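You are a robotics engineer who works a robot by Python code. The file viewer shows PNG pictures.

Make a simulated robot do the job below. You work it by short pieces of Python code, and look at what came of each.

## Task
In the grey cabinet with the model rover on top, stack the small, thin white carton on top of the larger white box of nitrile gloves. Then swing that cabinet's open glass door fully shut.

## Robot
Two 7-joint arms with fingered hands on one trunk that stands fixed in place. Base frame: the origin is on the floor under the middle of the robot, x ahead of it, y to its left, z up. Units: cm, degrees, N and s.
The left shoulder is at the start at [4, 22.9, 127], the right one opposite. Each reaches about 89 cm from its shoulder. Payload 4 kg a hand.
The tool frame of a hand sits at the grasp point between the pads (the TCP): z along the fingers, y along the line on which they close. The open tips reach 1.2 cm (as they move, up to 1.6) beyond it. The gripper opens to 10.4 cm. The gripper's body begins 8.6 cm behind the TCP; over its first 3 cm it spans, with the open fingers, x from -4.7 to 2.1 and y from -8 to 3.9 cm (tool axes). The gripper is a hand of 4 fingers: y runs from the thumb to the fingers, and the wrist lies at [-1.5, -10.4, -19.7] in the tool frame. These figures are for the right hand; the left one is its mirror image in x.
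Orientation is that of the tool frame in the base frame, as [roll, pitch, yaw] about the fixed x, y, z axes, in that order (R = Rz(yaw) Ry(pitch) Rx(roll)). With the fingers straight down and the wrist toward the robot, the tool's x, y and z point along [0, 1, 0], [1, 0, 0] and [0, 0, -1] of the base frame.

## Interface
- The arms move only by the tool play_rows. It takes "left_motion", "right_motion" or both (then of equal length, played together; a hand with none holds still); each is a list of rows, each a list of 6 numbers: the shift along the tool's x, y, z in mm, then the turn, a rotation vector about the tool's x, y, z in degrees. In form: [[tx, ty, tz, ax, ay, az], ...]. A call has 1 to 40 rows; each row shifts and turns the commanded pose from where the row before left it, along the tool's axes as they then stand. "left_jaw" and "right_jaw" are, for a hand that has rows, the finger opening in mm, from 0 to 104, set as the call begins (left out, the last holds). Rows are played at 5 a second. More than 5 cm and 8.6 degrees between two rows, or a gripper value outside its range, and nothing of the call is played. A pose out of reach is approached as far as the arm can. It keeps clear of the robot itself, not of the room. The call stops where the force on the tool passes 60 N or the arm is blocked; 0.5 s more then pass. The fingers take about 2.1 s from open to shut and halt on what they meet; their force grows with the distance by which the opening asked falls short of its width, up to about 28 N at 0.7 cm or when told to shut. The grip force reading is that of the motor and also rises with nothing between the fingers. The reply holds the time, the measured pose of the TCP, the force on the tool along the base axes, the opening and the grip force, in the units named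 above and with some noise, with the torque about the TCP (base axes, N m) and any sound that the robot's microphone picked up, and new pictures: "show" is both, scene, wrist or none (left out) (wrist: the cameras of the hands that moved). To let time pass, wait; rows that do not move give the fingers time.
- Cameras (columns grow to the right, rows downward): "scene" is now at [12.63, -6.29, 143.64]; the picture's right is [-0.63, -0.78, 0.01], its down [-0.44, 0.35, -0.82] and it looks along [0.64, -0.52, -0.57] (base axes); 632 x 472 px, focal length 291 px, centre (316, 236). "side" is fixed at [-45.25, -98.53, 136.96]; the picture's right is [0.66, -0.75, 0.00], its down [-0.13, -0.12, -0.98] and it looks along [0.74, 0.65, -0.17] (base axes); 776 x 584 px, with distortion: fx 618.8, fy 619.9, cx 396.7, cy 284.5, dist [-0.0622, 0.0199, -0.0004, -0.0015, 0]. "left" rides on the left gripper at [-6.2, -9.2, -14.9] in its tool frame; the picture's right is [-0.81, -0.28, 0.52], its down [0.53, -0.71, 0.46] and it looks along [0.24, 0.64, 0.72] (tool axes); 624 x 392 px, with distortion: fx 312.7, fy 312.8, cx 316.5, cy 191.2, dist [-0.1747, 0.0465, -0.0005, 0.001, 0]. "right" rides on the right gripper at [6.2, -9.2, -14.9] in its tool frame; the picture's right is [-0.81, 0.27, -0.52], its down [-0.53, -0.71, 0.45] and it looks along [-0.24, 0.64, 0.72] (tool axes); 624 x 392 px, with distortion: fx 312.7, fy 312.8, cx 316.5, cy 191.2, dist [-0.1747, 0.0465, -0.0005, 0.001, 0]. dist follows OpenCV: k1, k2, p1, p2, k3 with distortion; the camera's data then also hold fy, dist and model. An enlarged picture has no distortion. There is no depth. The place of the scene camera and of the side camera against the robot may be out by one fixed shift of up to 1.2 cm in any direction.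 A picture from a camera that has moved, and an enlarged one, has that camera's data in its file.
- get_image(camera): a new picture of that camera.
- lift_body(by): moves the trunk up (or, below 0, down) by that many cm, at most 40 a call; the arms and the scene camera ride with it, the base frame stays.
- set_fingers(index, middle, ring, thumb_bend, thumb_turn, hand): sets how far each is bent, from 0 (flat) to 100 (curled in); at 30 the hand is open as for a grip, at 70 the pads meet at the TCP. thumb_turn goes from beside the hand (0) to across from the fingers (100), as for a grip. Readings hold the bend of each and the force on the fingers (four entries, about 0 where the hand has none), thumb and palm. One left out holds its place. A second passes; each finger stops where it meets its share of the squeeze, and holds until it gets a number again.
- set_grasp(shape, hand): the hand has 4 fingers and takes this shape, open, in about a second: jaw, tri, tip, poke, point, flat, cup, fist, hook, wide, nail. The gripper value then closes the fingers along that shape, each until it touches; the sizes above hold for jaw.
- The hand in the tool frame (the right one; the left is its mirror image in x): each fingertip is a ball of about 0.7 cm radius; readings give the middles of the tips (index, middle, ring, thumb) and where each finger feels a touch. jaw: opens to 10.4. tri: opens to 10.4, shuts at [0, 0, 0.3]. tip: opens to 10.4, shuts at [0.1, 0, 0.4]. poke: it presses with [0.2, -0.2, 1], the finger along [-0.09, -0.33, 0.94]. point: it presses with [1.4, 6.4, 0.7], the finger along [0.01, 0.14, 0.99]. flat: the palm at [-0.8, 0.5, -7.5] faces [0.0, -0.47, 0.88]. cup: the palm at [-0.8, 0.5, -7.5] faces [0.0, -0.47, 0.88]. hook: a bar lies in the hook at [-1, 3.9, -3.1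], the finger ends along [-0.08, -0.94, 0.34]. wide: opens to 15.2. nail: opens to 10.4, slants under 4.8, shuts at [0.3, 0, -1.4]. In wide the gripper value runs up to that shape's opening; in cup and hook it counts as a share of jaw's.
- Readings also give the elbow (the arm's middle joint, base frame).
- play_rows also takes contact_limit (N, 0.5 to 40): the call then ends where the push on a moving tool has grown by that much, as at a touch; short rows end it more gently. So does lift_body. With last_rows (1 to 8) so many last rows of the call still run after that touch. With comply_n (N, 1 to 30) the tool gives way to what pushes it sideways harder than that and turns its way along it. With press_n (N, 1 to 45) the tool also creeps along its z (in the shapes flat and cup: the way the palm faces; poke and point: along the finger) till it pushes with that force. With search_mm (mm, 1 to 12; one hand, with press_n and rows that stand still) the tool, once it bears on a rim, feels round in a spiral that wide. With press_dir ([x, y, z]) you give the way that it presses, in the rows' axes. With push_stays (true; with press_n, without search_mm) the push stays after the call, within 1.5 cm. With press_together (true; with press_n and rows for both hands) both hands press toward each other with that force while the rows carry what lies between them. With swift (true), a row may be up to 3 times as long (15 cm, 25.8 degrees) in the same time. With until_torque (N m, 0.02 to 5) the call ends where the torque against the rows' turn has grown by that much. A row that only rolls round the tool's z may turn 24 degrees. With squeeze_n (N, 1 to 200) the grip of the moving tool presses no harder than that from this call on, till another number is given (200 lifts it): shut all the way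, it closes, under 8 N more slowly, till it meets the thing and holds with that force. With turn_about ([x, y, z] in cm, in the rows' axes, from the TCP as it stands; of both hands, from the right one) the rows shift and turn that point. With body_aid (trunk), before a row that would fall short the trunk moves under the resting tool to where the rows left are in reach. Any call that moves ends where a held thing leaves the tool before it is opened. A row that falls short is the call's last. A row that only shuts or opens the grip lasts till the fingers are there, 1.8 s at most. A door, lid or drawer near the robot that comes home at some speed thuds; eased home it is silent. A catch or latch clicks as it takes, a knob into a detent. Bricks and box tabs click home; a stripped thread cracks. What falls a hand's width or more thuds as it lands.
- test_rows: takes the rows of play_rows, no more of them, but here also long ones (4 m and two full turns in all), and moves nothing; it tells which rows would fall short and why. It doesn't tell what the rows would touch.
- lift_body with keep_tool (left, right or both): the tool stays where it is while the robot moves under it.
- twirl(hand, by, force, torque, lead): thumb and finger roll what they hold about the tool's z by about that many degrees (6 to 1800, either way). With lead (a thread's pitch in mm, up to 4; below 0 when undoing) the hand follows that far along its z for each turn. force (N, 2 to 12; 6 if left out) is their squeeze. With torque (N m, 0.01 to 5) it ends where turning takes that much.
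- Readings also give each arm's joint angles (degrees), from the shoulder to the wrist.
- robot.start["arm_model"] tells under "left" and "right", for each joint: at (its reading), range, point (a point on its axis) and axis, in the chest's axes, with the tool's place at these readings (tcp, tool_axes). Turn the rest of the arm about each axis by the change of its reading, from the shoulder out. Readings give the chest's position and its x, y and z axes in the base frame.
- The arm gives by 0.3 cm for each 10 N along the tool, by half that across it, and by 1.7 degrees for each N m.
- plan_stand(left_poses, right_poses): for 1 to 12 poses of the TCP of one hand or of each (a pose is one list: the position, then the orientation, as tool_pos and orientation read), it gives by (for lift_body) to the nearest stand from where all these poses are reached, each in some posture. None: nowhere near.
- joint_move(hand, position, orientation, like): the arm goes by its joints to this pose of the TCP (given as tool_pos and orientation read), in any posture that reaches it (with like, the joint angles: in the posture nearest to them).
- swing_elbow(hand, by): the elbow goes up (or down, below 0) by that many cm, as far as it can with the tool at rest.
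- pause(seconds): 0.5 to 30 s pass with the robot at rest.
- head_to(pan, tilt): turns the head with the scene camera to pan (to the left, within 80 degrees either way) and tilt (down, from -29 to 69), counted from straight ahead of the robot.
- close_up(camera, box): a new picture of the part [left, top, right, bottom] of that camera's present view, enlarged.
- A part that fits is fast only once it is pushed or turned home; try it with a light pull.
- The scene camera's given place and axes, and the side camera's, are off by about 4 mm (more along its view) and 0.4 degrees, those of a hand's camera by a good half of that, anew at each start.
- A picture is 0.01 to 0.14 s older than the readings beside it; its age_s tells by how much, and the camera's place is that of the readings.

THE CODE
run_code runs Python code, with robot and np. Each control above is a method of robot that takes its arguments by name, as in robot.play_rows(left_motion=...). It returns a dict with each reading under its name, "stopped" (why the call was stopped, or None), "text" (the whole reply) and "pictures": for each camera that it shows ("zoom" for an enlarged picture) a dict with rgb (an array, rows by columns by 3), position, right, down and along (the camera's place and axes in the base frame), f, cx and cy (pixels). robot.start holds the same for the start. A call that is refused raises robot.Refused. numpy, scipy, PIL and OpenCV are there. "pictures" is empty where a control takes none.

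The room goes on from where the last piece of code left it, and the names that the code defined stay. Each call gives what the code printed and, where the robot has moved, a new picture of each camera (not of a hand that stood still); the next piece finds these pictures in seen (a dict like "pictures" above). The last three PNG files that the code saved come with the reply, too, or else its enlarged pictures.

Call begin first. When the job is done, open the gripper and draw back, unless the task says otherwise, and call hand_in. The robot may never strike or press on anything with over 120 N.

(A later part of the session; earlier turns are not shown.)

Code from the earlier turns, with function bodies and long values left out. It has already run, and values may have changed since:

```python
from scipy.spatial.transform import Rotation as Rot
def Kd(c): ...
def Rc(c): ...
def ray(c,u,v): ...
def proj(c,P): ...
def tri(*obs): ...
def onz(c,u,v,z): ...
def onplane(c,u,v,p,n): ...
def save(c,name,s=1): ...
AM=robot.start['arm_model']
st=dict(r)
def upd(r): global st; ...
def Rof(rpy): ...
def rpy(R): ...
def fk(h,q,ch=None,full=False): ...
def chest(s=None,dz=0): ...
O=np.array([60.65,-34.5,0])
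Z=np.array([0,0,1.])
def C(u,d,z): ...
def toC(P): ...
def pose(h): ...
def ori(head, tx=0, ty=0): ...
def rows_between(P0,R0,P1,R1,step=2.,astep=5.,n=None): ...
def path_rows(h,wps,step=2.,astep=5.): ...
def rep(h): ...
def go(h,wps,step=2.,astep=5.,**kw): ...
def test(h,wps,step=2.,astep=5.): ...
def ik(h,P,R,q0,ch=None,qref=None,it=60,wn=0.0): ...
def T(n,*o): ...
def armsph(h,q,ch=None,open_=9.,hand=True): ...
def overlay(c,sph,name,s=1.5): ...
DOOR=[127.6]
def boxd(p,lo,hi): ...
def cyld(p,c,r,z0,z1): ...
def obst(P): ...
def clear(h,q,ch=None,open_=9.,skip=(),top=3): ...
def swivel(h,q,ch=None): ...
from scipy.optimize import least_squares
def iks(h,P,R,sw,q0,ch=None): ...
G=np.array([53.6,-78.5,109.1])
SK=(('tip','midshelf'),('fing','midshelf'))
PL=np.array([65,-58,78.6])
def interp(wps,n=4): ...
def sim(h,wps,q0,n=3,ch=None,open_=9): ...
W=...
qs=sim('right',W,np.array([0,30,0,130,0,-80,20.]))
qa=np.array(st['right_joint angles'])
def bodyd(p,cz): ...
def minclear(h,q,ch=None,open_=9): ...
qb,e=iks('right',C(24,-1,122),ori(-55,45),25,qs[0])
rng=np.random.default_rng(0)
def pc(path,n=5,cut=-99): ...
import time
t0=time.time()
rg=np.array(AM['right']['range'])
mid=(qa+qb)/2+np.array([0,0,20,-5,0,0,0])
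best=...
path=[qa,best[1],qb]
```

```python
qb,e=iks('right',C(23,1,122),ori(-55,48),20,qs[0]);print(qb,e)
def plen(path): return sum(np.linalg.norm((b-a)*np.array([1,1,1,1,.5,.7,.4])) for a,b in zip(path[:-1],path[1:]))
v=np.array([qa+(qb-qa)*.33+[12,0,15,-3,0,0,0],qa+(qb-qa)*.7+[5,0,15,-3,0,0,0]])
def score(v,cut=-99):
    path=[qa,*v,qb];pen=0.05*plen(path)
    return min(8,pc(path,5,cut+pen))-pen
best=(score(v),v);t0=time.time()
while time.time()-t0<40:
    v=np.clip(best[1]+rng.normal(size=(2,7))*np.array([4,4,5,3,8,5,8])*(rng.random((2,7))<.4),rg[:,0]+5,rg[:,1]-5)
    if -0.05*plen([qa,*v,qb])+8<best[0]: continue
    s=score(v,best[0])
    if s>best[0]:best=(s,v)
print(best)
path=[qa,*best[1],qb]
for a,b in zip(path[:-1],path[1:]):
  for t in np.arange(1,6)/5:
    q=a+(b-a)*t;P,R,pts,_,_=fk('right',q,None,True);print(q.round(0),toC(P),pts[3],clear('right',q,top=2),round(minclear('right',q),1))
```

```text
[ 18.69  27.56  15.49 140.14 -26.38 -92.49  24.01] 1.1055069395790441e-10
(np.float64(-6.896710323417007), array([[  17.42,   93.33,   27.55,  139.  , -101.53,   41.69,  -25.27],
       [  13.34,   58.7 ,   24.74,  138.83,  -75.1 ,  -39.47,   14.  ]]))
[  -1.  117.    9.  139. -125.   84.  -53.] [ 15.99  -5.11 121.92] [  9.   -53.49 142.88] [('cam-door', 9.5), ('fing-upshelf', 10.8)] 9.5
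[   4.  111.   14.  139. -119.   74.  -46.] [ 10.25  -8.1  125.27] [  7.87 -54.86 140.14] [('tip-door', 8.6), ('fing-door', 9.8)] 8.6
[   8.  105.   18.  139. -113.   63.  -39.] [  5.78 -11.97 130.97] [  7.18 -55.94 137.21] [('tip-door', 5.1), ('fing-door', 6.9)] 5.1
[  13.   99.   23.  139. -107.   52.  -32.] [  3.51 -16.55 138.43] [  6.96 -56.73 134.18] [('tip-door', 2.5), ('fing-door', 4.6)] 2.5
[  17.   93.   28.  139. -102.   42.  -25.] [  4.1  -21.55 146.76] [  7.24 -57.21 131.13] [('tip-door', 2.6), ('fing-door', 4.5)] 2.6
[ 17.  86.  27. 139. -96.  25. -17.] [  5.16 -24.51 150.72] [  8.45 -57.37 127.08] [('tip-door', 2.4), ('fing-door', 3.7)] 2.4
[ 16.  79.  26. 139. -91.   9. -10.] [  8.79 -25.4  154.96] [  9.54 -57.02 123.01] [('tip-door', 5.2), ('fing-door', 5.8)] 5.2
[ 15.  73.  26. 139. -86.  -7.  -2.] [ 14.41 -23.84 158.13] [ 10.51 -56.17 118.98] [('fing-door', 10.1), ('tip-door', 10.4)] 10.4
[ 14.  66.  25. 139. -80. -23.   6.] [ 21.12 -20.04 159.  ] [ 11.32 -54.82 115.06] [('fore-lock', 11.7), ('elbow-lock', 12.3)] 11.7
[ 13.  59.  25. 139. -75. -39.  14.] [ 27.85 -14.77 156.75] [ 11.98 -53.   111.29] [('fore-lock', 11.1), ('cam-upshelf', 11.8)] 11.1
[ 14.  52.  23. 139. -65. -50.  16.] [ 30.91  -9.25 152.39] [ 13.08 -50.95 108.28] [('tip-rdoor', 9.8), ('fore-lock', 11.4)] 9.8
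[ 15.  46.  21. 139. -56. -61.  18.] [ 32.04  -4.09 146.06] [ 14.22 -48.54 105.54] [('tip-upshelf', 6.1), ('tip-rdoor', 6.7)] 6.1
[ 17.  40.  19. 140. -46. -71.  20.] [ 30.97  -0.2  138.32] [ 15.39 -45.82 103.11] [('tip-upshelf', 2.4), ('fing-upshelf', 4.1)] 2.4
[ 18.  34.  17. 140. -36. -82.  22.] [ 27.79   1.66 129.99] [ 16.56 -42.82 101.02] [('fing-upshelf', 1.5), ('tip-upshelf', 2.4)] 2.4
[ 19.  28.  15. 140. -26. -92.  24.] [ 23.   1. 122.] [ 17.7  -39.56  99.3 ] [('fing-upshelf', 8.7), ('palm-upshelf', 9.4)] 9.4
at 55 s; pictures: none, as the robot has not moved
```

```python
def boxv(p,lo,hi):
    q=np.maximum(np.array(lo,float)-p,p-np.array(hi,float));return np.linalg.norm(np.maximum(q,0),axis=1)+np.minimum(q.max(1),0)
def fastclear(h,q,ch=None):
    s=[x for x in armsph(h,q,ch) if x[0]!='upper'];P=np.array([x[1] for x in s]);r=np.array([x[2] for x in s]);p=toC(P)
    a=np.radians(DOOR[0]);e=np.array([np.cos(a),np.sin(a),0]);n=np.array([np.sin(a),-np.cos(a),0]);v=P-O
    cz=(ch or chest())[0][2]
    ds=[boxv(p,(40,.6,70),(130,3.2,182)),boxv(p,(41,-2.8,115.5),(47,6.5,119.5)),boxv(p,(0,3.3,138),(82,42,141)),boxv(p,(0,3.3,105),(82,42,112)),
        boxv(np.c_[v@e,v@n,v[:,2]],(0,-1,70),(41,2.6,182)),np.linalg.norm(P-[4,0,cz+24],axis=1)-15,boxv(P,(-8,-12,cz-10),(10,12,cz+10))-1]
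    return (np.array(ds)-r).min(1)
N=9
w=np.array([1,1,1,1,.5,.7,.4])
ts=np.linspace(0,3,N+2)[1:-1];X0=np.array([path[int(t)]+(path[int(t)+1]-path[int(t)])*(t-int(t)) for t in ts])
def f(x):
    X=np.vstack([qa,x.reshape(N,7),qb])
    return np.r_[(np.diff(X,axis=0)*w*0.08).ravel(),(np.diff(X,2,axis=0)*w*0.08).ravel(),np.concatenate([np.maximum(0,9.5-fastclear('right',q)) for q in X[1:-1]])]
lo=np.tile(rg[:,0]+4,N);hi=np.tile(rg[:,1]-4,N)
s=least_squares(f,np.clip(X0.ravel(),lo+.1,hi-.1),bounds=(lo,hi),max_nfev=25)
FP=np.vstack([qa,s.x.reshape(N,7),qb])
for a,b in zip(FP[:-1],FP[1:]):
    for t in (.5,1):
        q=a+(b-a)*t;P,R,pts,_,_=fk('right',q,None,True);print(q.round(0),toC(P),pts[3],clear('right',q,top=1),fastclear('right',q)[-2:])
```

```text
[   1.  119.    9.  140. -124.   90.  -58.] [ 18.73  -4.99 122.81] [  8.62 -52.95 143.95] [('fing-upshelf', 9.8)] [25.52 24.19]
[   7.  115.   12.  140. -117.   85.  -56.] [ 15.44  -7.41 125.48] [  7.03 -53.94 142.29] [('fing-upshelf', 9.4)] [23.87 22.88]
[  13.  111.   16.  140. -113.   80.  -54.] [ 12.41  -9.32 130.71] [  5.7  -54.73 140.63] [('fing-upshelf', 8.2)] [21.81 22.  ]
[  19.  108.   20.  139. -109.   75.  -51.] [ 10.33 -12.   136.68] [  4.75 -55.42 138.84] [('tip-door', 9.4)] [19.93 21.4 ]
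[  24.  104.   23.  138. -108.   69.  -47.] [  9.32 -13.83 143.2 ] [  4.46 -56.05 136.9 ] [('tip-door', 8.9)] [19.46 22.08]
[  29.  100.   26.  136. -107.   63.  -43.] [  9.73 -16.34 149.97] [  4.51 -56.56 134.97] [('tip-door', 9.4)] [19.29 23.01]
[  31.   96.   28.  135. -105.   55.  -38.] [  9.82 -19.2  154.12] [  5.27 -56.99 132.97] [('tip-door', 9.1)] [19.87 23.87]
[  34.   92.   29.  134. -103.   47.  -34.] [ 11.08 -22.21 158.36] [  6.23 -57.26 131.03] [('tip-door', 9.4)] [20.57 24.79]
[  35.   88.   28.  134. -100.   38.  -30.] [ 11.42 -24.85 159.92] [  7.56 -57.38 129.02] [('tip-door', 8.9)] [20.32 25.17]
[ 35.  84.  28. 134. -96.  29. -25.] [ 12.76 -27.12 161.69] [  8.93 -57.33 127.03] [('tip-door', 9.5)] [19.17 25.52]
[ 35.  80.  26. 135. -91.  19. -20.] [ 14.3  -28.62 162.76] [ 10.36 -57.09 124.93] [('tip-door', 10.7)] [19.05 25.64]
[ 34.  76.  25. 136. -87.  10. -16.] [ 16.63 -29.22 163.84] [ 11.75 -56.67 122.83] [('elbow-lock', 10.2)] [20.15 25.73]
[ 34.  72.  23. 137. -82.  -0. -11.] [ 19.38 -28.61 164.53] [ 13.14 -56.03 120.59] [('elbow-lock', 9.6)] [20.66 25.76]
[ 33.  68.  22. 137. -77. -11.  -6.] [ 22.37 -26.77 164.72] [ 14.44 -55.18 118.36] [('elbow-lock', 9.4)] [20.94 25.75]
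[ 32.  63.  20. 138. -71. -21.  -2.] [ 25.55 -23.37 164.05] [ 15.79 -54.   115.88] [('elbow-lock', 9.5)] [22.53 25.79]
[ 31.  58.  19. 139. -65. -32.   3.] [ 28.14 -18.96 162.16] [ 17.01 -52.57 113.46] [('elbow-lock', 10.1)] [25.15 25.78]
[ 30.  52.  18. 139. -58. -45.   8.] [ 29.95 -12.43 157.76] [ 18.1  -50.51 110.41] [('fore-lock', 11.1)] [27.36 26.04]
[ 28.  46.  16. 140. -50. -58.  13.] [ 30.08  -6.3  151.2 ] [ 18.89 -48.13 107.51] [('tip-upshelf', 9.3)] [28.18 26.23]
[ 23.  37.  16. 140. -38. -75.  19.] [ 27.55   0.5  137.47] [ 18.71 -44.11 103.12] [('tip-upshelf', 1.1)] [30.1  25.64]
[ 19.  28.  15. 140. -26. -92.  24.] [ 23.   1. 122.] [ 17.7  -39.56  99.3 ] [('fing-upshelf', 8.7)] [31.86 23.39]
at 55 s; pictures: none, as the robot has not moved
```

```python
PLf,RLf=pose('left')
print(test('left',[(PLf+[-1.5,5,0],None),(PLf+[0,22,-3],None)]))
r=go('left',[(PLf+[-1.5,5,0],None),(PLf+[0,22,-3],None)],step=1.5)
upd(robot.set_grasp(shape='fist',hand='right'))
def jm(h,q):
    P,R=fk(h,q)
    r=upd(robot.joint_move(hand=h,position=[float(x) for x in P],orientation=[float(x) for x in rpy(R)],like=[float(x) for x in q]))
    print('want',np.round(q),'got',st[h+'_joint angles'],'cab',toC(st[h+'_tool_pos']),'F',st[h+'_force'],r['stopped'],'t',st['time_s']);return r
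for q in FP[1:4]:
    r=jm('right',q)
    if r['stopped'] or np.abs(np.array(st['right_joint angles'])-q).max()>12: break
```

```text
every row is in reach
left fingertips at the last pose, as now bent (base frame): [[37.1, 21.3, 135.0], [37.2, 23.0, 134.9], [37.3, 24.7, 135.3], [25.4, 21.9, 135.1]]
left pos [31.35, 21.92, 135.46] cab [-19.18 -60.61 135.46] ori [-179.9, -0.1, 90.1] F [0.1, -0.7, -0.1] open 10.33 q [138.0, 61.5, -73.6, 132.7, -68.7, 105.1, -105.3] elbow [-29.32 -92.64 141.74] chest z 126.78 stopped None
want [   7.  115.   12.  140. -117.   85.  -56.] got [6.9, 115.2, 12.0, 140.3, -116.5, 84.7, -55.4] cab [ 15.44  -7.5  125.18] F [-0.3, -0.1, -0.6] None t 61.9
want [  19.  108.   20.  139. -109.   75.  -51.] got [19.8, 107.8, 19.3, 139.8, -109.5, 74.6, -50.3] cab [ 10.22 -12.   136.3 ] F [0.4, -0.2, -0.6] None t 63.3
want [  29.  100.   26.  136. -107.   63.  -43.] got [37.7, 106.6, 14.4, 135.6, -106.1, 56.7, -40.4] cab [  9.65 -16.23 150.07] F [-0.3, -0.1, 0.3] None t 64.7
at 65 s; pictures: scene, right, left, side
```

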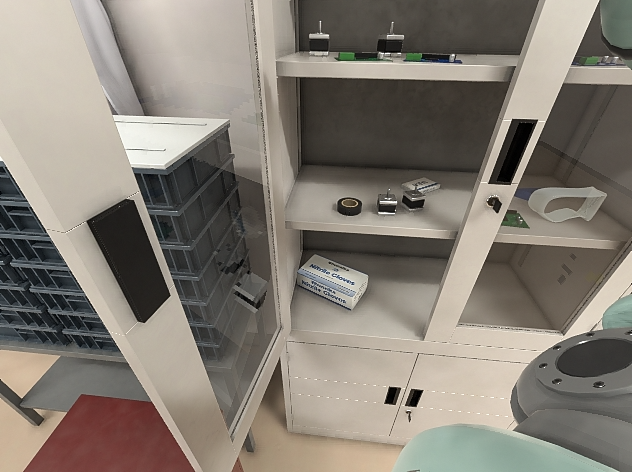

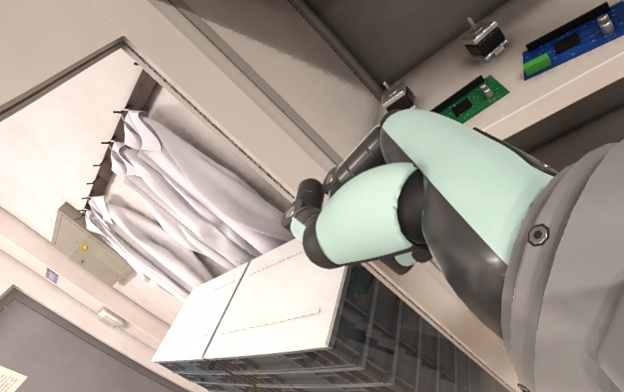

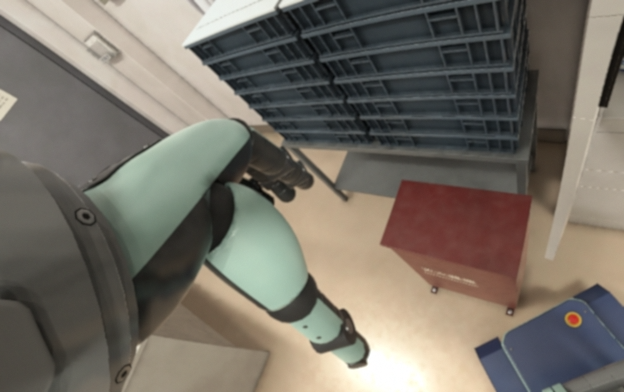

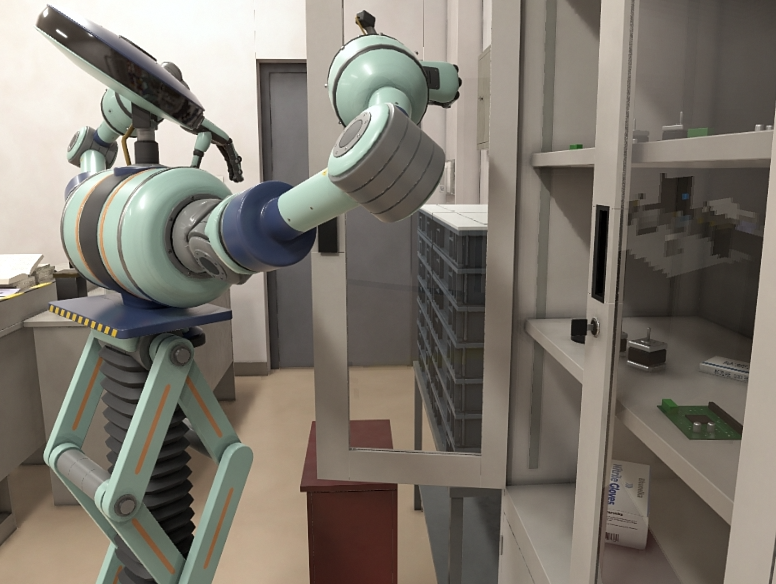

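```python
def seg(h,qb,n=8):
    qa=np.array(st[h+'_joint angles']);return round(min(fastclear(h,qa+(qb-qa)*t).min() for t in np.linspace(0,1,n+1)),1)
for q in (FP[4],FP[5],FP[8]):
    c=seg('right',q);print('clear',c)
    if c<5: break
    r=jm('right',q)
    if r['stopped'] or np.abs(np.array(st['right_joint angles'])-q).max()>20: break
```

```text
clear 8.6
want [  34.   92.   29.  134. -103.   47.  -34.] got [50.9, 132.3, -10.0, 133.7, -130.7, 5.4, 9.8] cab [ 11.09 -22.03 158.43] F [0.4, -0.4, -0.2] None t 66.5
at 67 s; pictures: scene, right, side
```

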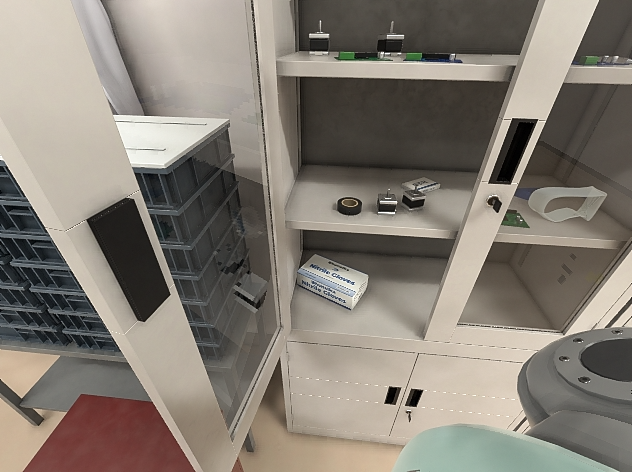

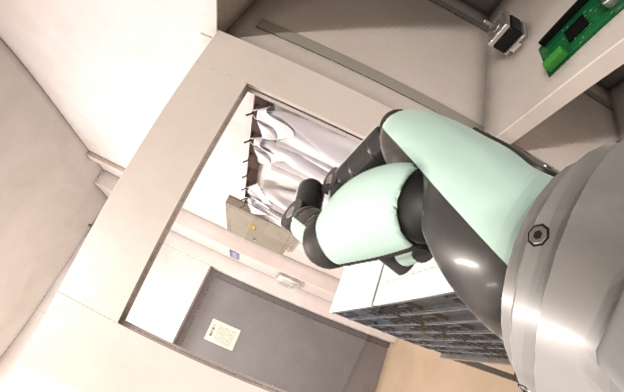

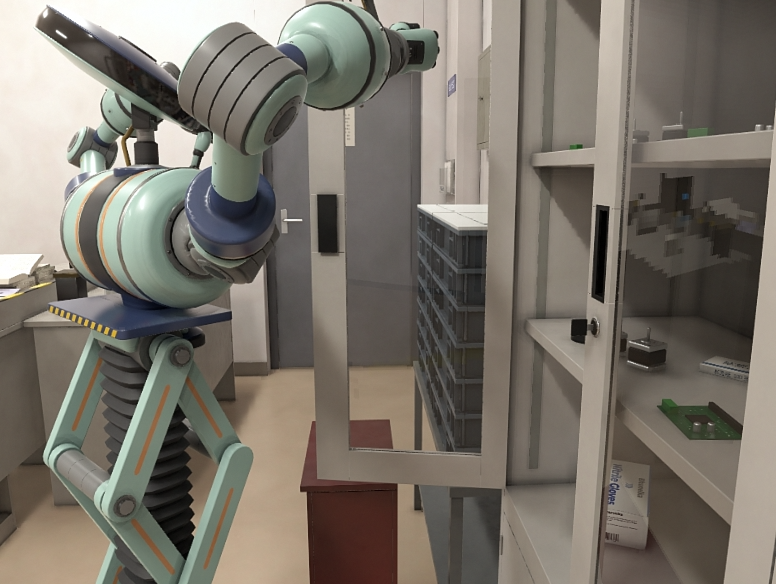

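```python
print(swivel('right',st['right_joint angles']),swivel('right',FP[4]))
for i in (5,6,7,8,9): print(i,seg('right',FP[i]),swivel('right',FP[i]))
if seg('right',FP[8])>5: r=jm('right',FP[8]); print(r['text'][:300])
```

```text
96.1839414080506 50.73878711066746
5 6.4 44.330696813236074
6 6.0 41.75759073985239
7 6.0 39.48493809112938
8 6.0 35.80636490116955
9 6.4 30.217871252762713
Traceback (most recent call last):
  File "code21", line 4, in <module>
    if seg('right',FP[8])>5: r=jm('right',FP[8]); print(r['text'][:300])
                               ~~^^^^^^^^^^^^^^^
  File "code19", line 8, in jm
    r=upd(robot.joint_move(hand=h,position=[float(x) for x in P],orientation=[float(x) for x in rpy(R)],like=[float(x) for x in q]))
          ~~~~~~~~~~~~~~~~^^^^^^^^^^^^^^^^^^^^^^^^^^^^^^^^^^^^^^^^^^^^^^^^^^^^^^^^^^^^^^^^^^^^^^^^^^^^^^^^^^^^^^^^^^^^^^^^^^^^^^^^^
Refused: it found no way there; nothing moved
at 67 s; pictures: scene, side
```

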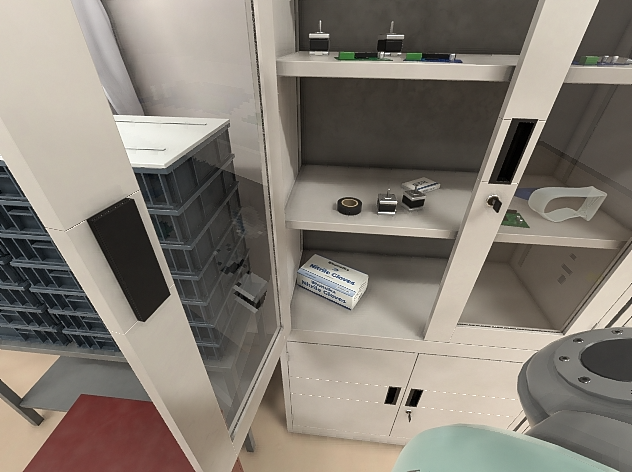

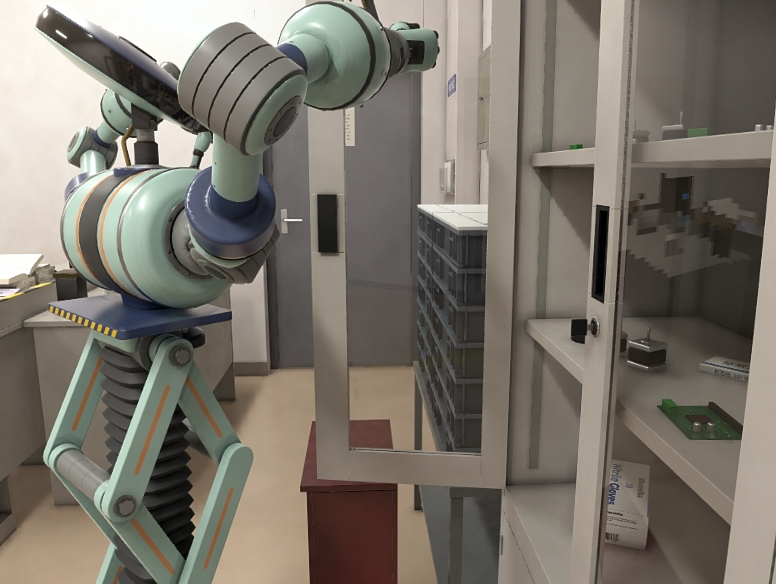

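```python
def optpath(h,qa,qb,N=7,cl=9.5):
    rg=np.array(AM[h]['range'])
    X0=np.array([qa+(qb-qa)*t for t in np.linspace(0,1,N+2)[1:-1]])
    def f(x):
        X=np.vstack([qa,x.reshape(N,7),qb]);M=np.vstack([X[1:-1],(X[1:]+X[:-1])/2])
        return np.r_[(np.diff(X,axis=0)*w*0.08).ravel(),(np.diff(X,2,axis=0)*w*0.1).ravel(),np.concatenate([np.maximum(0,cl-fastclear(h,q)) for q in M])]
    lo=np.tile(rg[:,0]+8,N);hi=np.tile(rg[:,1]-8,N)
    s=least_squares(f,np.clip(X0.ravel(),lo+.1,hi-.1),bounds=(lo,hi),max_nfev=12)
    X=np.vstack([qa,s.x.reshape(N,7),qb])
    for q in X:
        P,R,pts,_,_=fk(h,q,None,True);print(q.round(0),'sw',round(swivel(h,q)),toC(P),pts[3],clear(h,q,top=1),fastclear(h,q)[-2:])
    return X
qa=np.array(st['right_joint angles'])
qb,e=iks('right',C(22,0,124),ori(-55,48),75,np.array([0,80,0,138,10,-95,70.]));print(qb,e)
q1=qa.copy();q1[5]=-30;q1[4]=-120
print(clear('right',q1))
X=optpath('right',q1,qb)
```

```text
[  24.93   77.5   -13.73  140.95    0.65 -110.79   75.07] 2.125950602268705e-12
[('tip-door', 9.6), ('fing-door', 10.5), ('palm-door', 14.7)]
[  51.  132.  -10.  134. -120.  -30.   10.] sw 96 [ 11.89 -35.3  159.42] [-10.   -48.74 143.96] [('tip-door', 9.6)] [11.27 23.76]
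[  53.  129.   -6.  132. -115.  -35.   10.] sw 88 [ 15.09 -38.97 163.56] [ -9.42 -49.96 142.51] [('tip-door', 12.8)] [10.21 24.34]
[  55.  125.   -3.  130. -110.  -40.   12.] sw 80 [ 19.24 -42.51 167.06] [ -8.71 -51.08 141.12] [('fing-door', 17.0)] [10.56 25.13]
[  57.  122.    1.  128. -105.  -45.   14.] sw 71 [ 24.11 -45.74 169.65] [ -7.86 -52.1  139.83] [('fing-door', 21.7)] [ 9.88 25.97]
[  58.  119.    4.  128. -100.  -51.   18.] sw 62 [ 29.27 -48.43 171.04] [ -6.78 -53.05 138.66] [('fore-rdoor', 26.9)] [ 9.64 26.51]
[ 58. 115.   7. 129. -94. -58.  26.] sw 57 [ 34.1  -49.77 171.22] [ -5.23 -54.01 137.62] [('elbow-rdoor', 26.3)] [ 9.68 26.31]
[ 55. 109.   8. 132. -84. -68.  38.] sw 59 [ 38.17 -45.85 171.6 ] [ -2.3  -55.27 136.35] [('elbow-rdoor', 23.4)] [12.55 25.01]
[ 47.  99.   3. 136. -58. -84.  55.] sw 69 [ 37.53 -26.02 169.79] [  3.68 -56.9  133.12] [('elbow-rdoor', 18.4)] [20.94 24.08]
[  25.   77.  -14.  141.    1. -111.   75.] sw 75 [ 22.   0. 124.] [ 11.63 -56.38 120.82] [('fing-upshelf', 7.1)] [29.64 26.18]
at 67 s; pictures: none, as the robot has not moved
```

```python
def jrows(h,qt,n=4,step=2.5,astep=5,**kw):
    qa=np.array(st[h+'_joint angles']);qt=np.array(qt,float)
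    r=go(h,[fk(h,qa+(qt-qa)*t) for t in np.arange(1,n+1)/n],step,astep,**kw)
    print('  want',qt.round(0),'sw',round(swivel(h,qt)),'got sw',round(swivel(h,st[h+'_joint angles'])),clear(h,st[h+'_joint angles']));return r
r=jrows('right',[51,128,-6,130,-120,-35,10])
```

```text
right pos [23.69, -17.77, 162.94] cab [ 14.3  -37.96 162.94] ori [18.1, -70.9, -95.3] F [-0.1, 0.0, -0.7] open 0.0 q [52.0, 123.2, -3.6, 130.3, -126.5, -29.7, 15.9] elbow [ 61.39 -36.94 140.88] chest z 127.06 stopped None
  want [  51.  128.   -6.  130. -120.  -35.   10.] sw 89 got sw 83 [('tip-door', 12.0), ('fing-door', 12.5), ('palm-door', 16.2)]
at 70 s; pictures: scene, right, side
```

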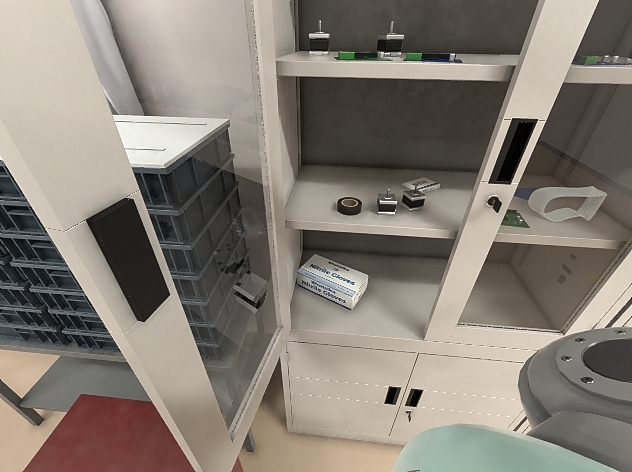

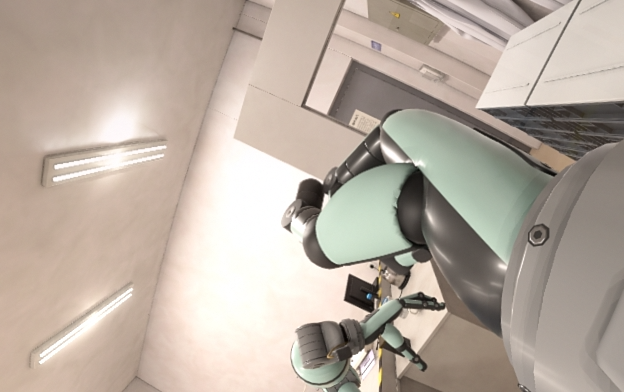

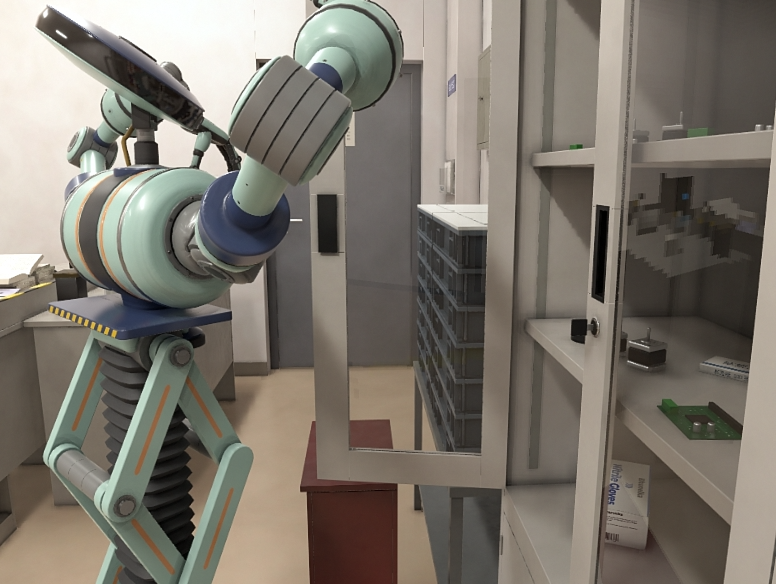

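```python
def optpath(h,qa,qb,N=11,cl=8,X0=None):
    rg=np.array(AM[h]['range'])
    if X0 is None: X0=np.array([qa+(qb-qa)*t for t in np.linspace(0,1,N+2)[1:-1]])
    def f(x):
        X=np.vstack([qa,x.reshape(N,7),qb]);Pp=np.array([fk(h,q)[0] for q in X])
        return np.r_[(np.diff(X,axis=0)*w*0.08).ravel(),(np.diff(X,2,axis=0)*w*0.1).ravel(),np.diff(Pp,axis=0).ravel()*.2,np.concatenate([np.maximum(0,cl-fastclear(h,q)) for q in X[1:-1]])]
    lo=np.tile(rg[:,0]+7,N);hi=np.tile(rg[:,1]-7,N)
    s=least_squares(f,np.clip(X0.ravel(),lo+.1,hi-.1),bounds=(lo,hi),max_nfev=15)
    X=np.vstack([qa,s.x.reshape(N,7),qb])
    for q in X:
        P,R,pts,_,_=fk(h,q,None,True);print(q.round(0),'sw',round(swivel(h,q)),toC(P),pts[3],clear(h,q,top=1),fastclear(h,q)[-2:])
    return X
qa=np.array(st['right_joint angles'])
qb,e=iks('right',C(22,1,122),ori(-55,50),25,qs[0]);print(qb,e)
X=optpath('right',qa,qb)
```

```text
[ 17.41  30.81  11.68 139.67 -28.24 -92.51  29.2 ] 4.149387860972937e-14
[  52.  123.   -4.  130. -126.  -30.   16.] sw 83 [ 14.35 -37.98 162.94] [ -7.1  -51.87 141.12] [('tip-door', 12.0)] [10.53 24.99]
[  45.  113.   -7.  131. -123.  -37.   16.] sw 86 [ 14.09 -34.67 160.49] [ -1.54 -54.77 138.52] [('fing-door', 11.3)] [13.95 25.4 ]
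[  39.  103.  -11.  131. -119.  -44.   16.] sw 85 [ 14.19 -31.17 157.84] [  3.39 -56.6  134.64] [('fing-door', 10.6)] [16.95 25.34]
[  33.   94.  -13.  132. -116.  -51.   16.] sw 83 [ 14.61 -27.52 154.94] [  7.32 -57.36 129.85] [('fing-door', 10.3)] [18.72 25.52]
[  27.   84.  -16.  133. -112.  -57.   17.] sw 80 [ 15.3  -23.75 151.74] [ 10.11 -57.13 124.56] [('fing-door', 10.4)] [21.25 25.99]
[  22.   75.  -17.  134. -107.  -62.   18.] sw 76 [ 16.19 -19.93 148.18] [ 11.83 -56.03 119.2 ] [('fore-lock', 10.1)] [24.43 26.8 ]
[  18.   67.  -18.  135. -102.  -67.   19.] sw 70 [ 17.23 -16.16 144.25] [ 12.7  -54.21 114.13] [('fing-door', 11.4)] [27.69 26.25]
[ 15.  59. -18. 136. -96. -72.  20.] sw 63 [ 18.34 -12.54 139.94] [ 13.04 -51.85 109.6 ] [('cam-door', 11.3)] [30.78 24.71]
[ 13.  51. -16. 137. -88. -77.  22.] sw 55 [ 19.46  -9.15 135.3 ] [ 13.15 -49.14 105.79] [('cam-door', 9.9)] [33.14 23.59]
[ 12.  44. -13. 137. -79. -82.  23.] sw 48 [ 20.52  -5.97 130.44] [ 13.34 -46.34 102.8 ] [('tip-upshelf', 7.9)] [32.72 22.46]
[ 12.  38.  -8. 137. -66. -86.  25.] sw 40 [ 21.4   -2.77 125.73] [ 13.98 -43.85 100.82] [('tip-upshelf', 7.8)] [32.52 22.2 ]
[ 15.  34.   1. 137. -49. -89.  27.] sw 33 [ 22.15   0.18 123.37] [ 15.56 -42.3  100.19] [('fing-upshelf', 8.0)] [32.41 23.11]
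[ 17.  31.  12. 140. -28. -93.  29.] sw 25 [ 22.   1. 122.] [ 16.83 -41.11  99.86] [('fing-upshelf', 8.7)] [31.83 23.58]
at 70 s; pictures: none, as the robot has not moved
```

```python
def follow(h,X,tol=25,mc=5):
    for q in X:
        r=go(h,[fk(h,q)],2.,4.)
        qn=np.array(st[h+'_joint angles']);c=clear(h,qn)
        print('   want',q.round(0),'sw',round(swivel(h,q)),'got',round(swivel(h,qn)),c)
        if r['stopped'] or np.abs(qn-q).max()>tol or c[0][1]<mc or np.linalg.norm(pose(h)[0]-fk(h,q)[0])>2: print('halt');return False
    return True
follow('right',X[1:9])
```

```text
right pos [26.31, -19.79, 160.4] cab [ 13.88 -34.68 160.4 ] ori [-0.5, -60.0, -63.5] F [1.1, 0.9, -0.2] open 0.0 q [45.0, 112.4, -6.1, 130.5, -124.1, -36.3, 17.2] elbow [ 59.29 -30.55 138.47] chest z 126.89 stopped None
   want [  45.  113.   -7.  131. -123.  -37.   16.] sw 86 got 85 [('fing-door', 11.2), ('tip-door', 11.2), ('palm-door', 14.2)]
right pos [28.4, -22.68, 157.8] cab [ 14.45 -31.16 157.8 ] ori [-2.2, -46.1, -48.7] F [-0.3, -0.7, -0.1] open 0.0 q [40.0, 103.4, -11.5, 131.4, -119.7, -44.5, 16.4] elbow [ 57.16 -26.4  134.34] chest z 126.98 stopped None
   want [  39.  103.  -11.  131. -119.  -44.   16.] sw 85 got 85 [('fing-door', 10.7), ('tip-door', 11.2), ('palm-door', 12.9)]
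right pos [31.13, -25.17, 154.9] cab [ 14.28 -27.47 154.9 ] ori [3.5, -32.3, -40.1] F [-0.1, 0.1, -0.6] open 0.0 q [8.3, 92.1, 12.2, 131.6, -116.3, -49.7, 16.3] elbow [ 54.31 -22.1  129.01] chest z 126.69 stopped None
   want [  33.   94.  -13.  132. -116.  -51.   16.] sw 83 got 82 [('fing-door', 10.0), ('tip-door', 10.8), ('palm-door', 11.4)]
halt
at 75 s; pictures: scene, right, side
```

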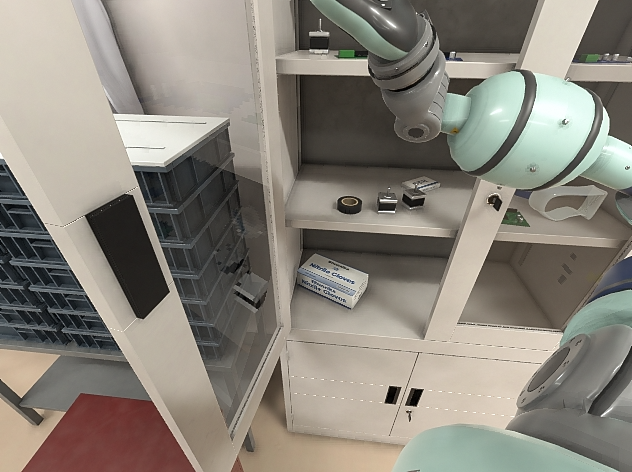

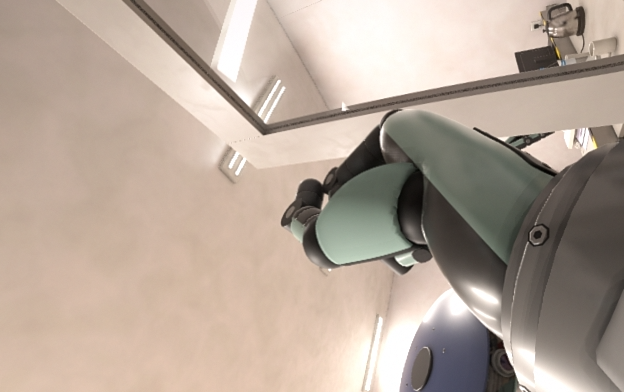

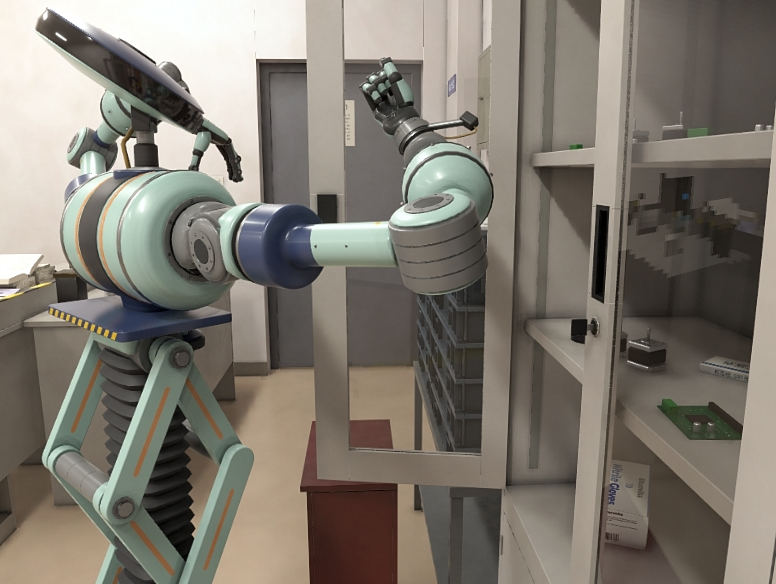

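```python
def follow(h,X,tol=5,mc=5):
    for q in X:
        r=go(h,[fk(h,q)],2.,4.)
        qn=np.array(st[h+'_joint angles']);c=clear(h,qn)
        de=np.linalg.norm(fk(h,q,None,True)[2][3]-fk(h,qn,None,True)[2][3])
        print('   want',q.round(0),'sw',round(swivel(h,q)),'got',round(swivel(h,qn)),'dE',round(de,1),c)
        if r['stopped'] or de>tol or c[0][1]<mc or np.linalg.norm(pose(h)[0]-fk(h,q)[0])>2: print('halt');return False
    return True
follow('right',X[4:10])
```

```text
right pos [33.17, -28.62, 151.26] cab [ 15.27 -23.59 151.26] ori [10.2, -18.4, -33.4] F [0.3, 0.2, -0.2] open 0.0 q [-5.6, 95.4, 11.9, 133.5, -106.0, -67.3, 12.7] elbow [ 53.68 -21.4  130.35] chest z 126.69 stopped None
   want [  27.   84.  -16.  133. -112.  -57.   17.] sw 80 got 92 dE 6.1 [('fing-door', 10.5), ('cam-upshelf', 11.4), ('palm-door', 11.5)]
halt
at 77 s; pictures: scene, right, side
```

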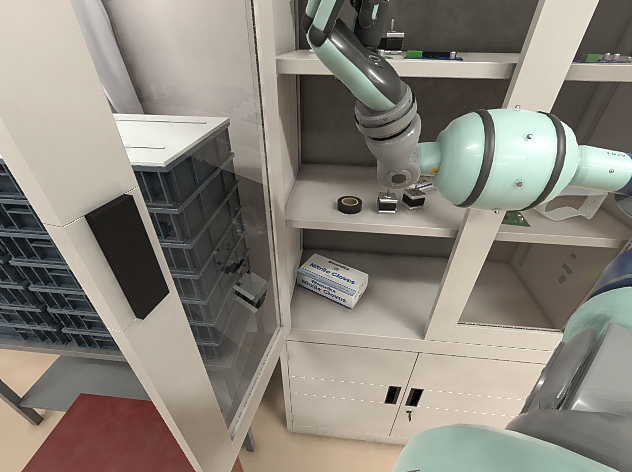

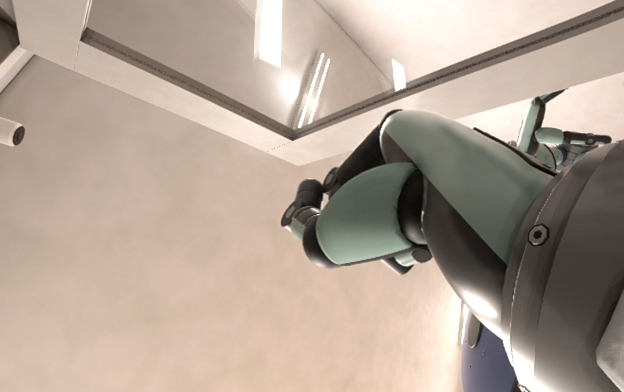

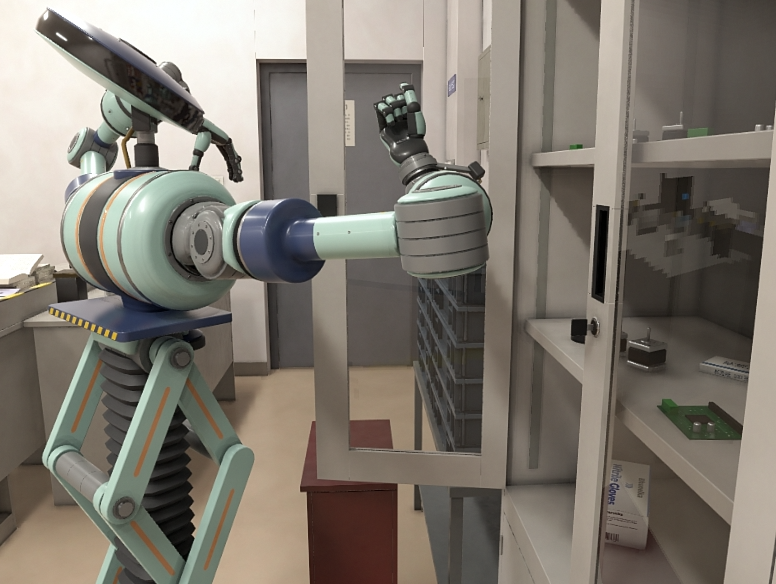

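```python
for i in (5,6,7): print(i,seg('right',X[i]))
try:
    r=jm('right',X[6])
except robot.Refused as e:
    print('refused',e)
rep('right')
```

```text
5 9.9
6 9.9
7 9.9
want [  18.   67.  -18.  135. -102.  -67.   19.] got [-40.1, 109.5, 24.1, 135.0, -89.1, -107.2, 15.0] cab [ 17.16 -16.04 143.85] F [-0.3, 0.1, -0.2] None t 79.1
right pos [37.17, -35.29, 143.85] cab [ 17.16 -16.04 143.85] ori [31.8, 4.5, -20.3] F [-0.3, 0.1, -0.2] open 0.0 q [-40.1, 109.5, 24.1, 135.0, -89.1, -107.2, 15.0] elbow [ 47.21 -18.53 134.61] chest z 126.69 stopped None
at 79 s; pictures: scene, right, side
```

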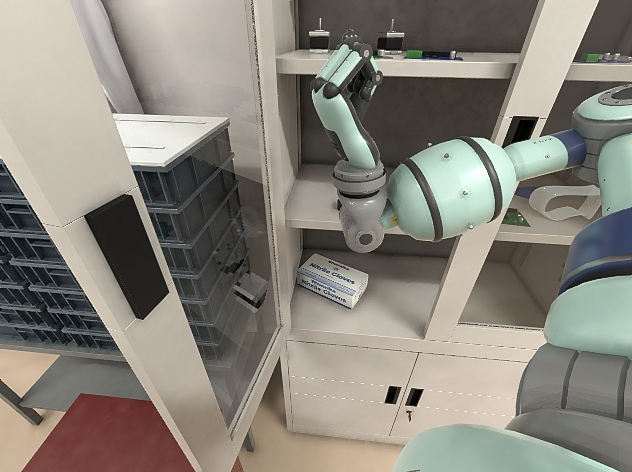

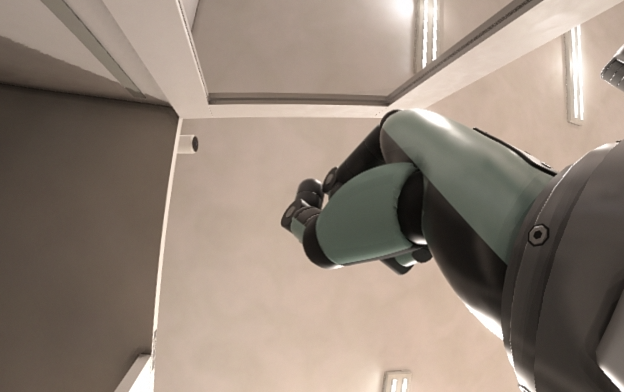

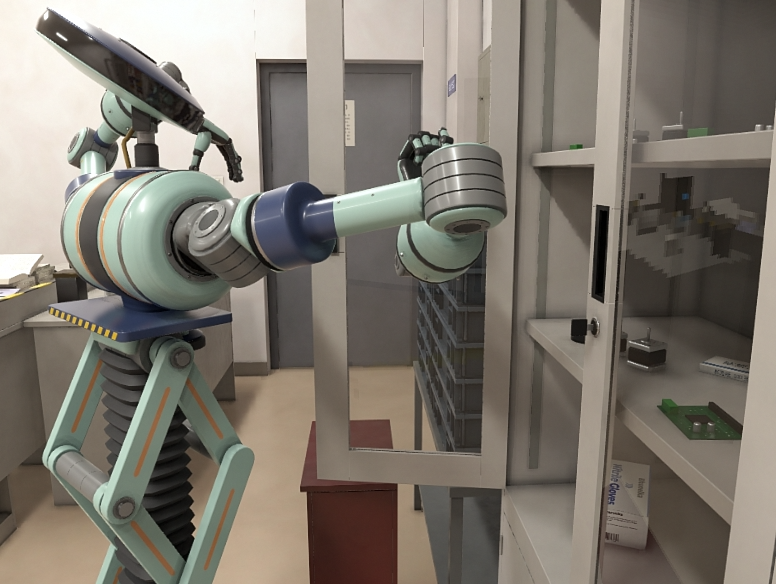

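```python
qm=X[3]+(X[4]-X[3])*(X[3][1]-90)/(X[3][1]-X[4][1])
r=go('right',[fk('right',X[5]),fk('right',qm)],2,4)
r=upd(robot.swing_elbow(hand='right',by=-12));print(r['text'][:200]);rep('right');print(swivel('right',st['right_joint angles']),clear('right',st['right_joint angles']))
```

```text
right pos [31.83, -26.65, 153.6] cab [ 14.83 -25.93 153.6 ] ori [5.7, -26.2, -37.3] F [0.4, -0.1, -0.4] open 0.0 q [-10.9, 90.1, 27.0, 132.9, -113.6, -53.6, 15.7] elbow [ 53.87 -21.81 127.66] chest z 126.85 stopped None
time_s: 83.6
left_tool_pos: [31.46, 22.03, 135.49]
left_orientation: [-179.9, -0.1, 90.1]
left_force: [0.9, 0.3, 0.1]
left_wrist_torque: [0.0, 0.01, -0.03]
left_opening: 10.33
left_gripper_force: 0.0

right pos [31.91, -26.64, 153.49] cab [ 14.76 -25.88 153.49] ori [5.4, -26.2, -37.1] F [0.4, -1.1, -0.7] open 0.0 q [-30.1, 90.1, 46.6, 132.6, -113.8, -53.0, 16.5] elbow [ 54.23 -21.86 127.87] chest z 126.7 stopped None
82.43112725694628 [('fing-door', 10.2), ('tip-door', 11.2), ('palm-door', 11.5)]
at 84 s; pictures: scene, right, side
```

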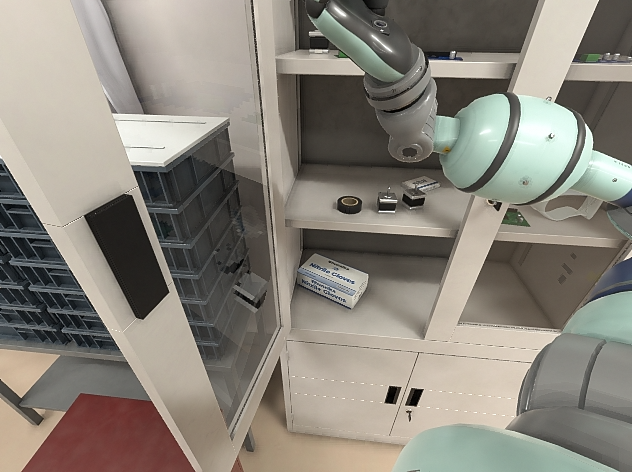

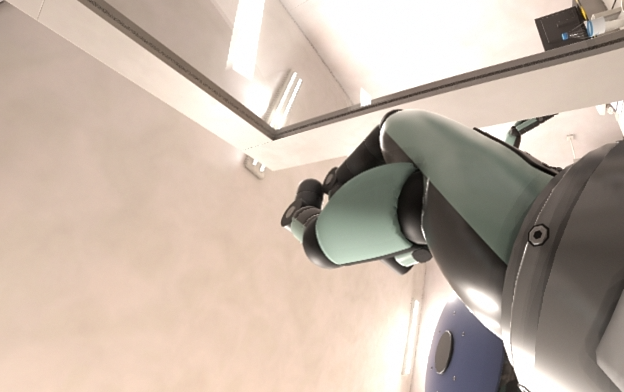

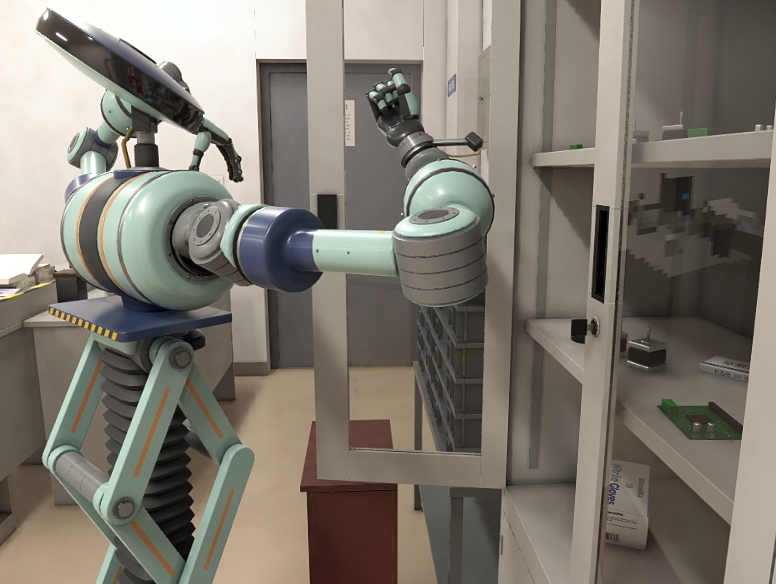

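```python
print(r['text'][-600:])
qn=np.array(st['right_joint angles']);qt=qn.copy();qt[1]-=14
print(seg('right',qt),fastclear('right',qt),toC(fk('right',qt)[0]))
r=jrows('right',qt,n=3,step=1.5,astep=3)
```

```text
ripper_force: 0.0
right_shape: fist
right_bend: [100.0, 100.0, 100.0, 86.0, 84.0]
right_finger forces: [0.1, 0.1, 0.0, 0.0, 0.0, 0.0]
right_fingertips: [[0.42, -0.52, -5.88], [-0.9, -0.72, -5.8], [-2.58, -1.02, -6.22], [2.06, 1.76, -2.0]]
right_joint angles: [-30.1, 90.1, 46.6, 132.6, -113.8, -53.0, 16.5]
right_elbow: [6.84, -57.39, 127.87]
right hand out of reach, approached as far as the arm can: row 1
trunk travel left (down, up): [-47.5, 3.2]
chest position: [1.67, 0.03, 126.7]
chest axes: [[0.9999, 0.0, -0.0131], [0.0, 1.0, 0.0001], [0.0131, -0.0001, 0.9999]]
head pan, tilt: [-39.0, 33.9]
9.6 [12.43 10.41  9.61 19.33 16.12 25.43 29.03] [ 21.61 -20.41 151.82]
right pos [30.85, -35.29, 152.03] cab [ 21.63 -20.51 152.03] ori [14.8, -18.2, -47.8] F [0.2, -0.3, 0.4] open 0.0 q [-29.9, 76.2, 47.0, 132.8, -113.6, -52.5, 16.6] elbow [ 56.54 -24.93 120.48] chest z 126.7 stopped None
  want [ -30.   76.   47.  133. -114.  -53.   16.] sw 72 got sw 72 [('cam-upshelf', 9.7), ('fore-lock', 10.5), ('fore-rdoor', 12.5)]
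at 86 s; pictures: scene, right, side
```

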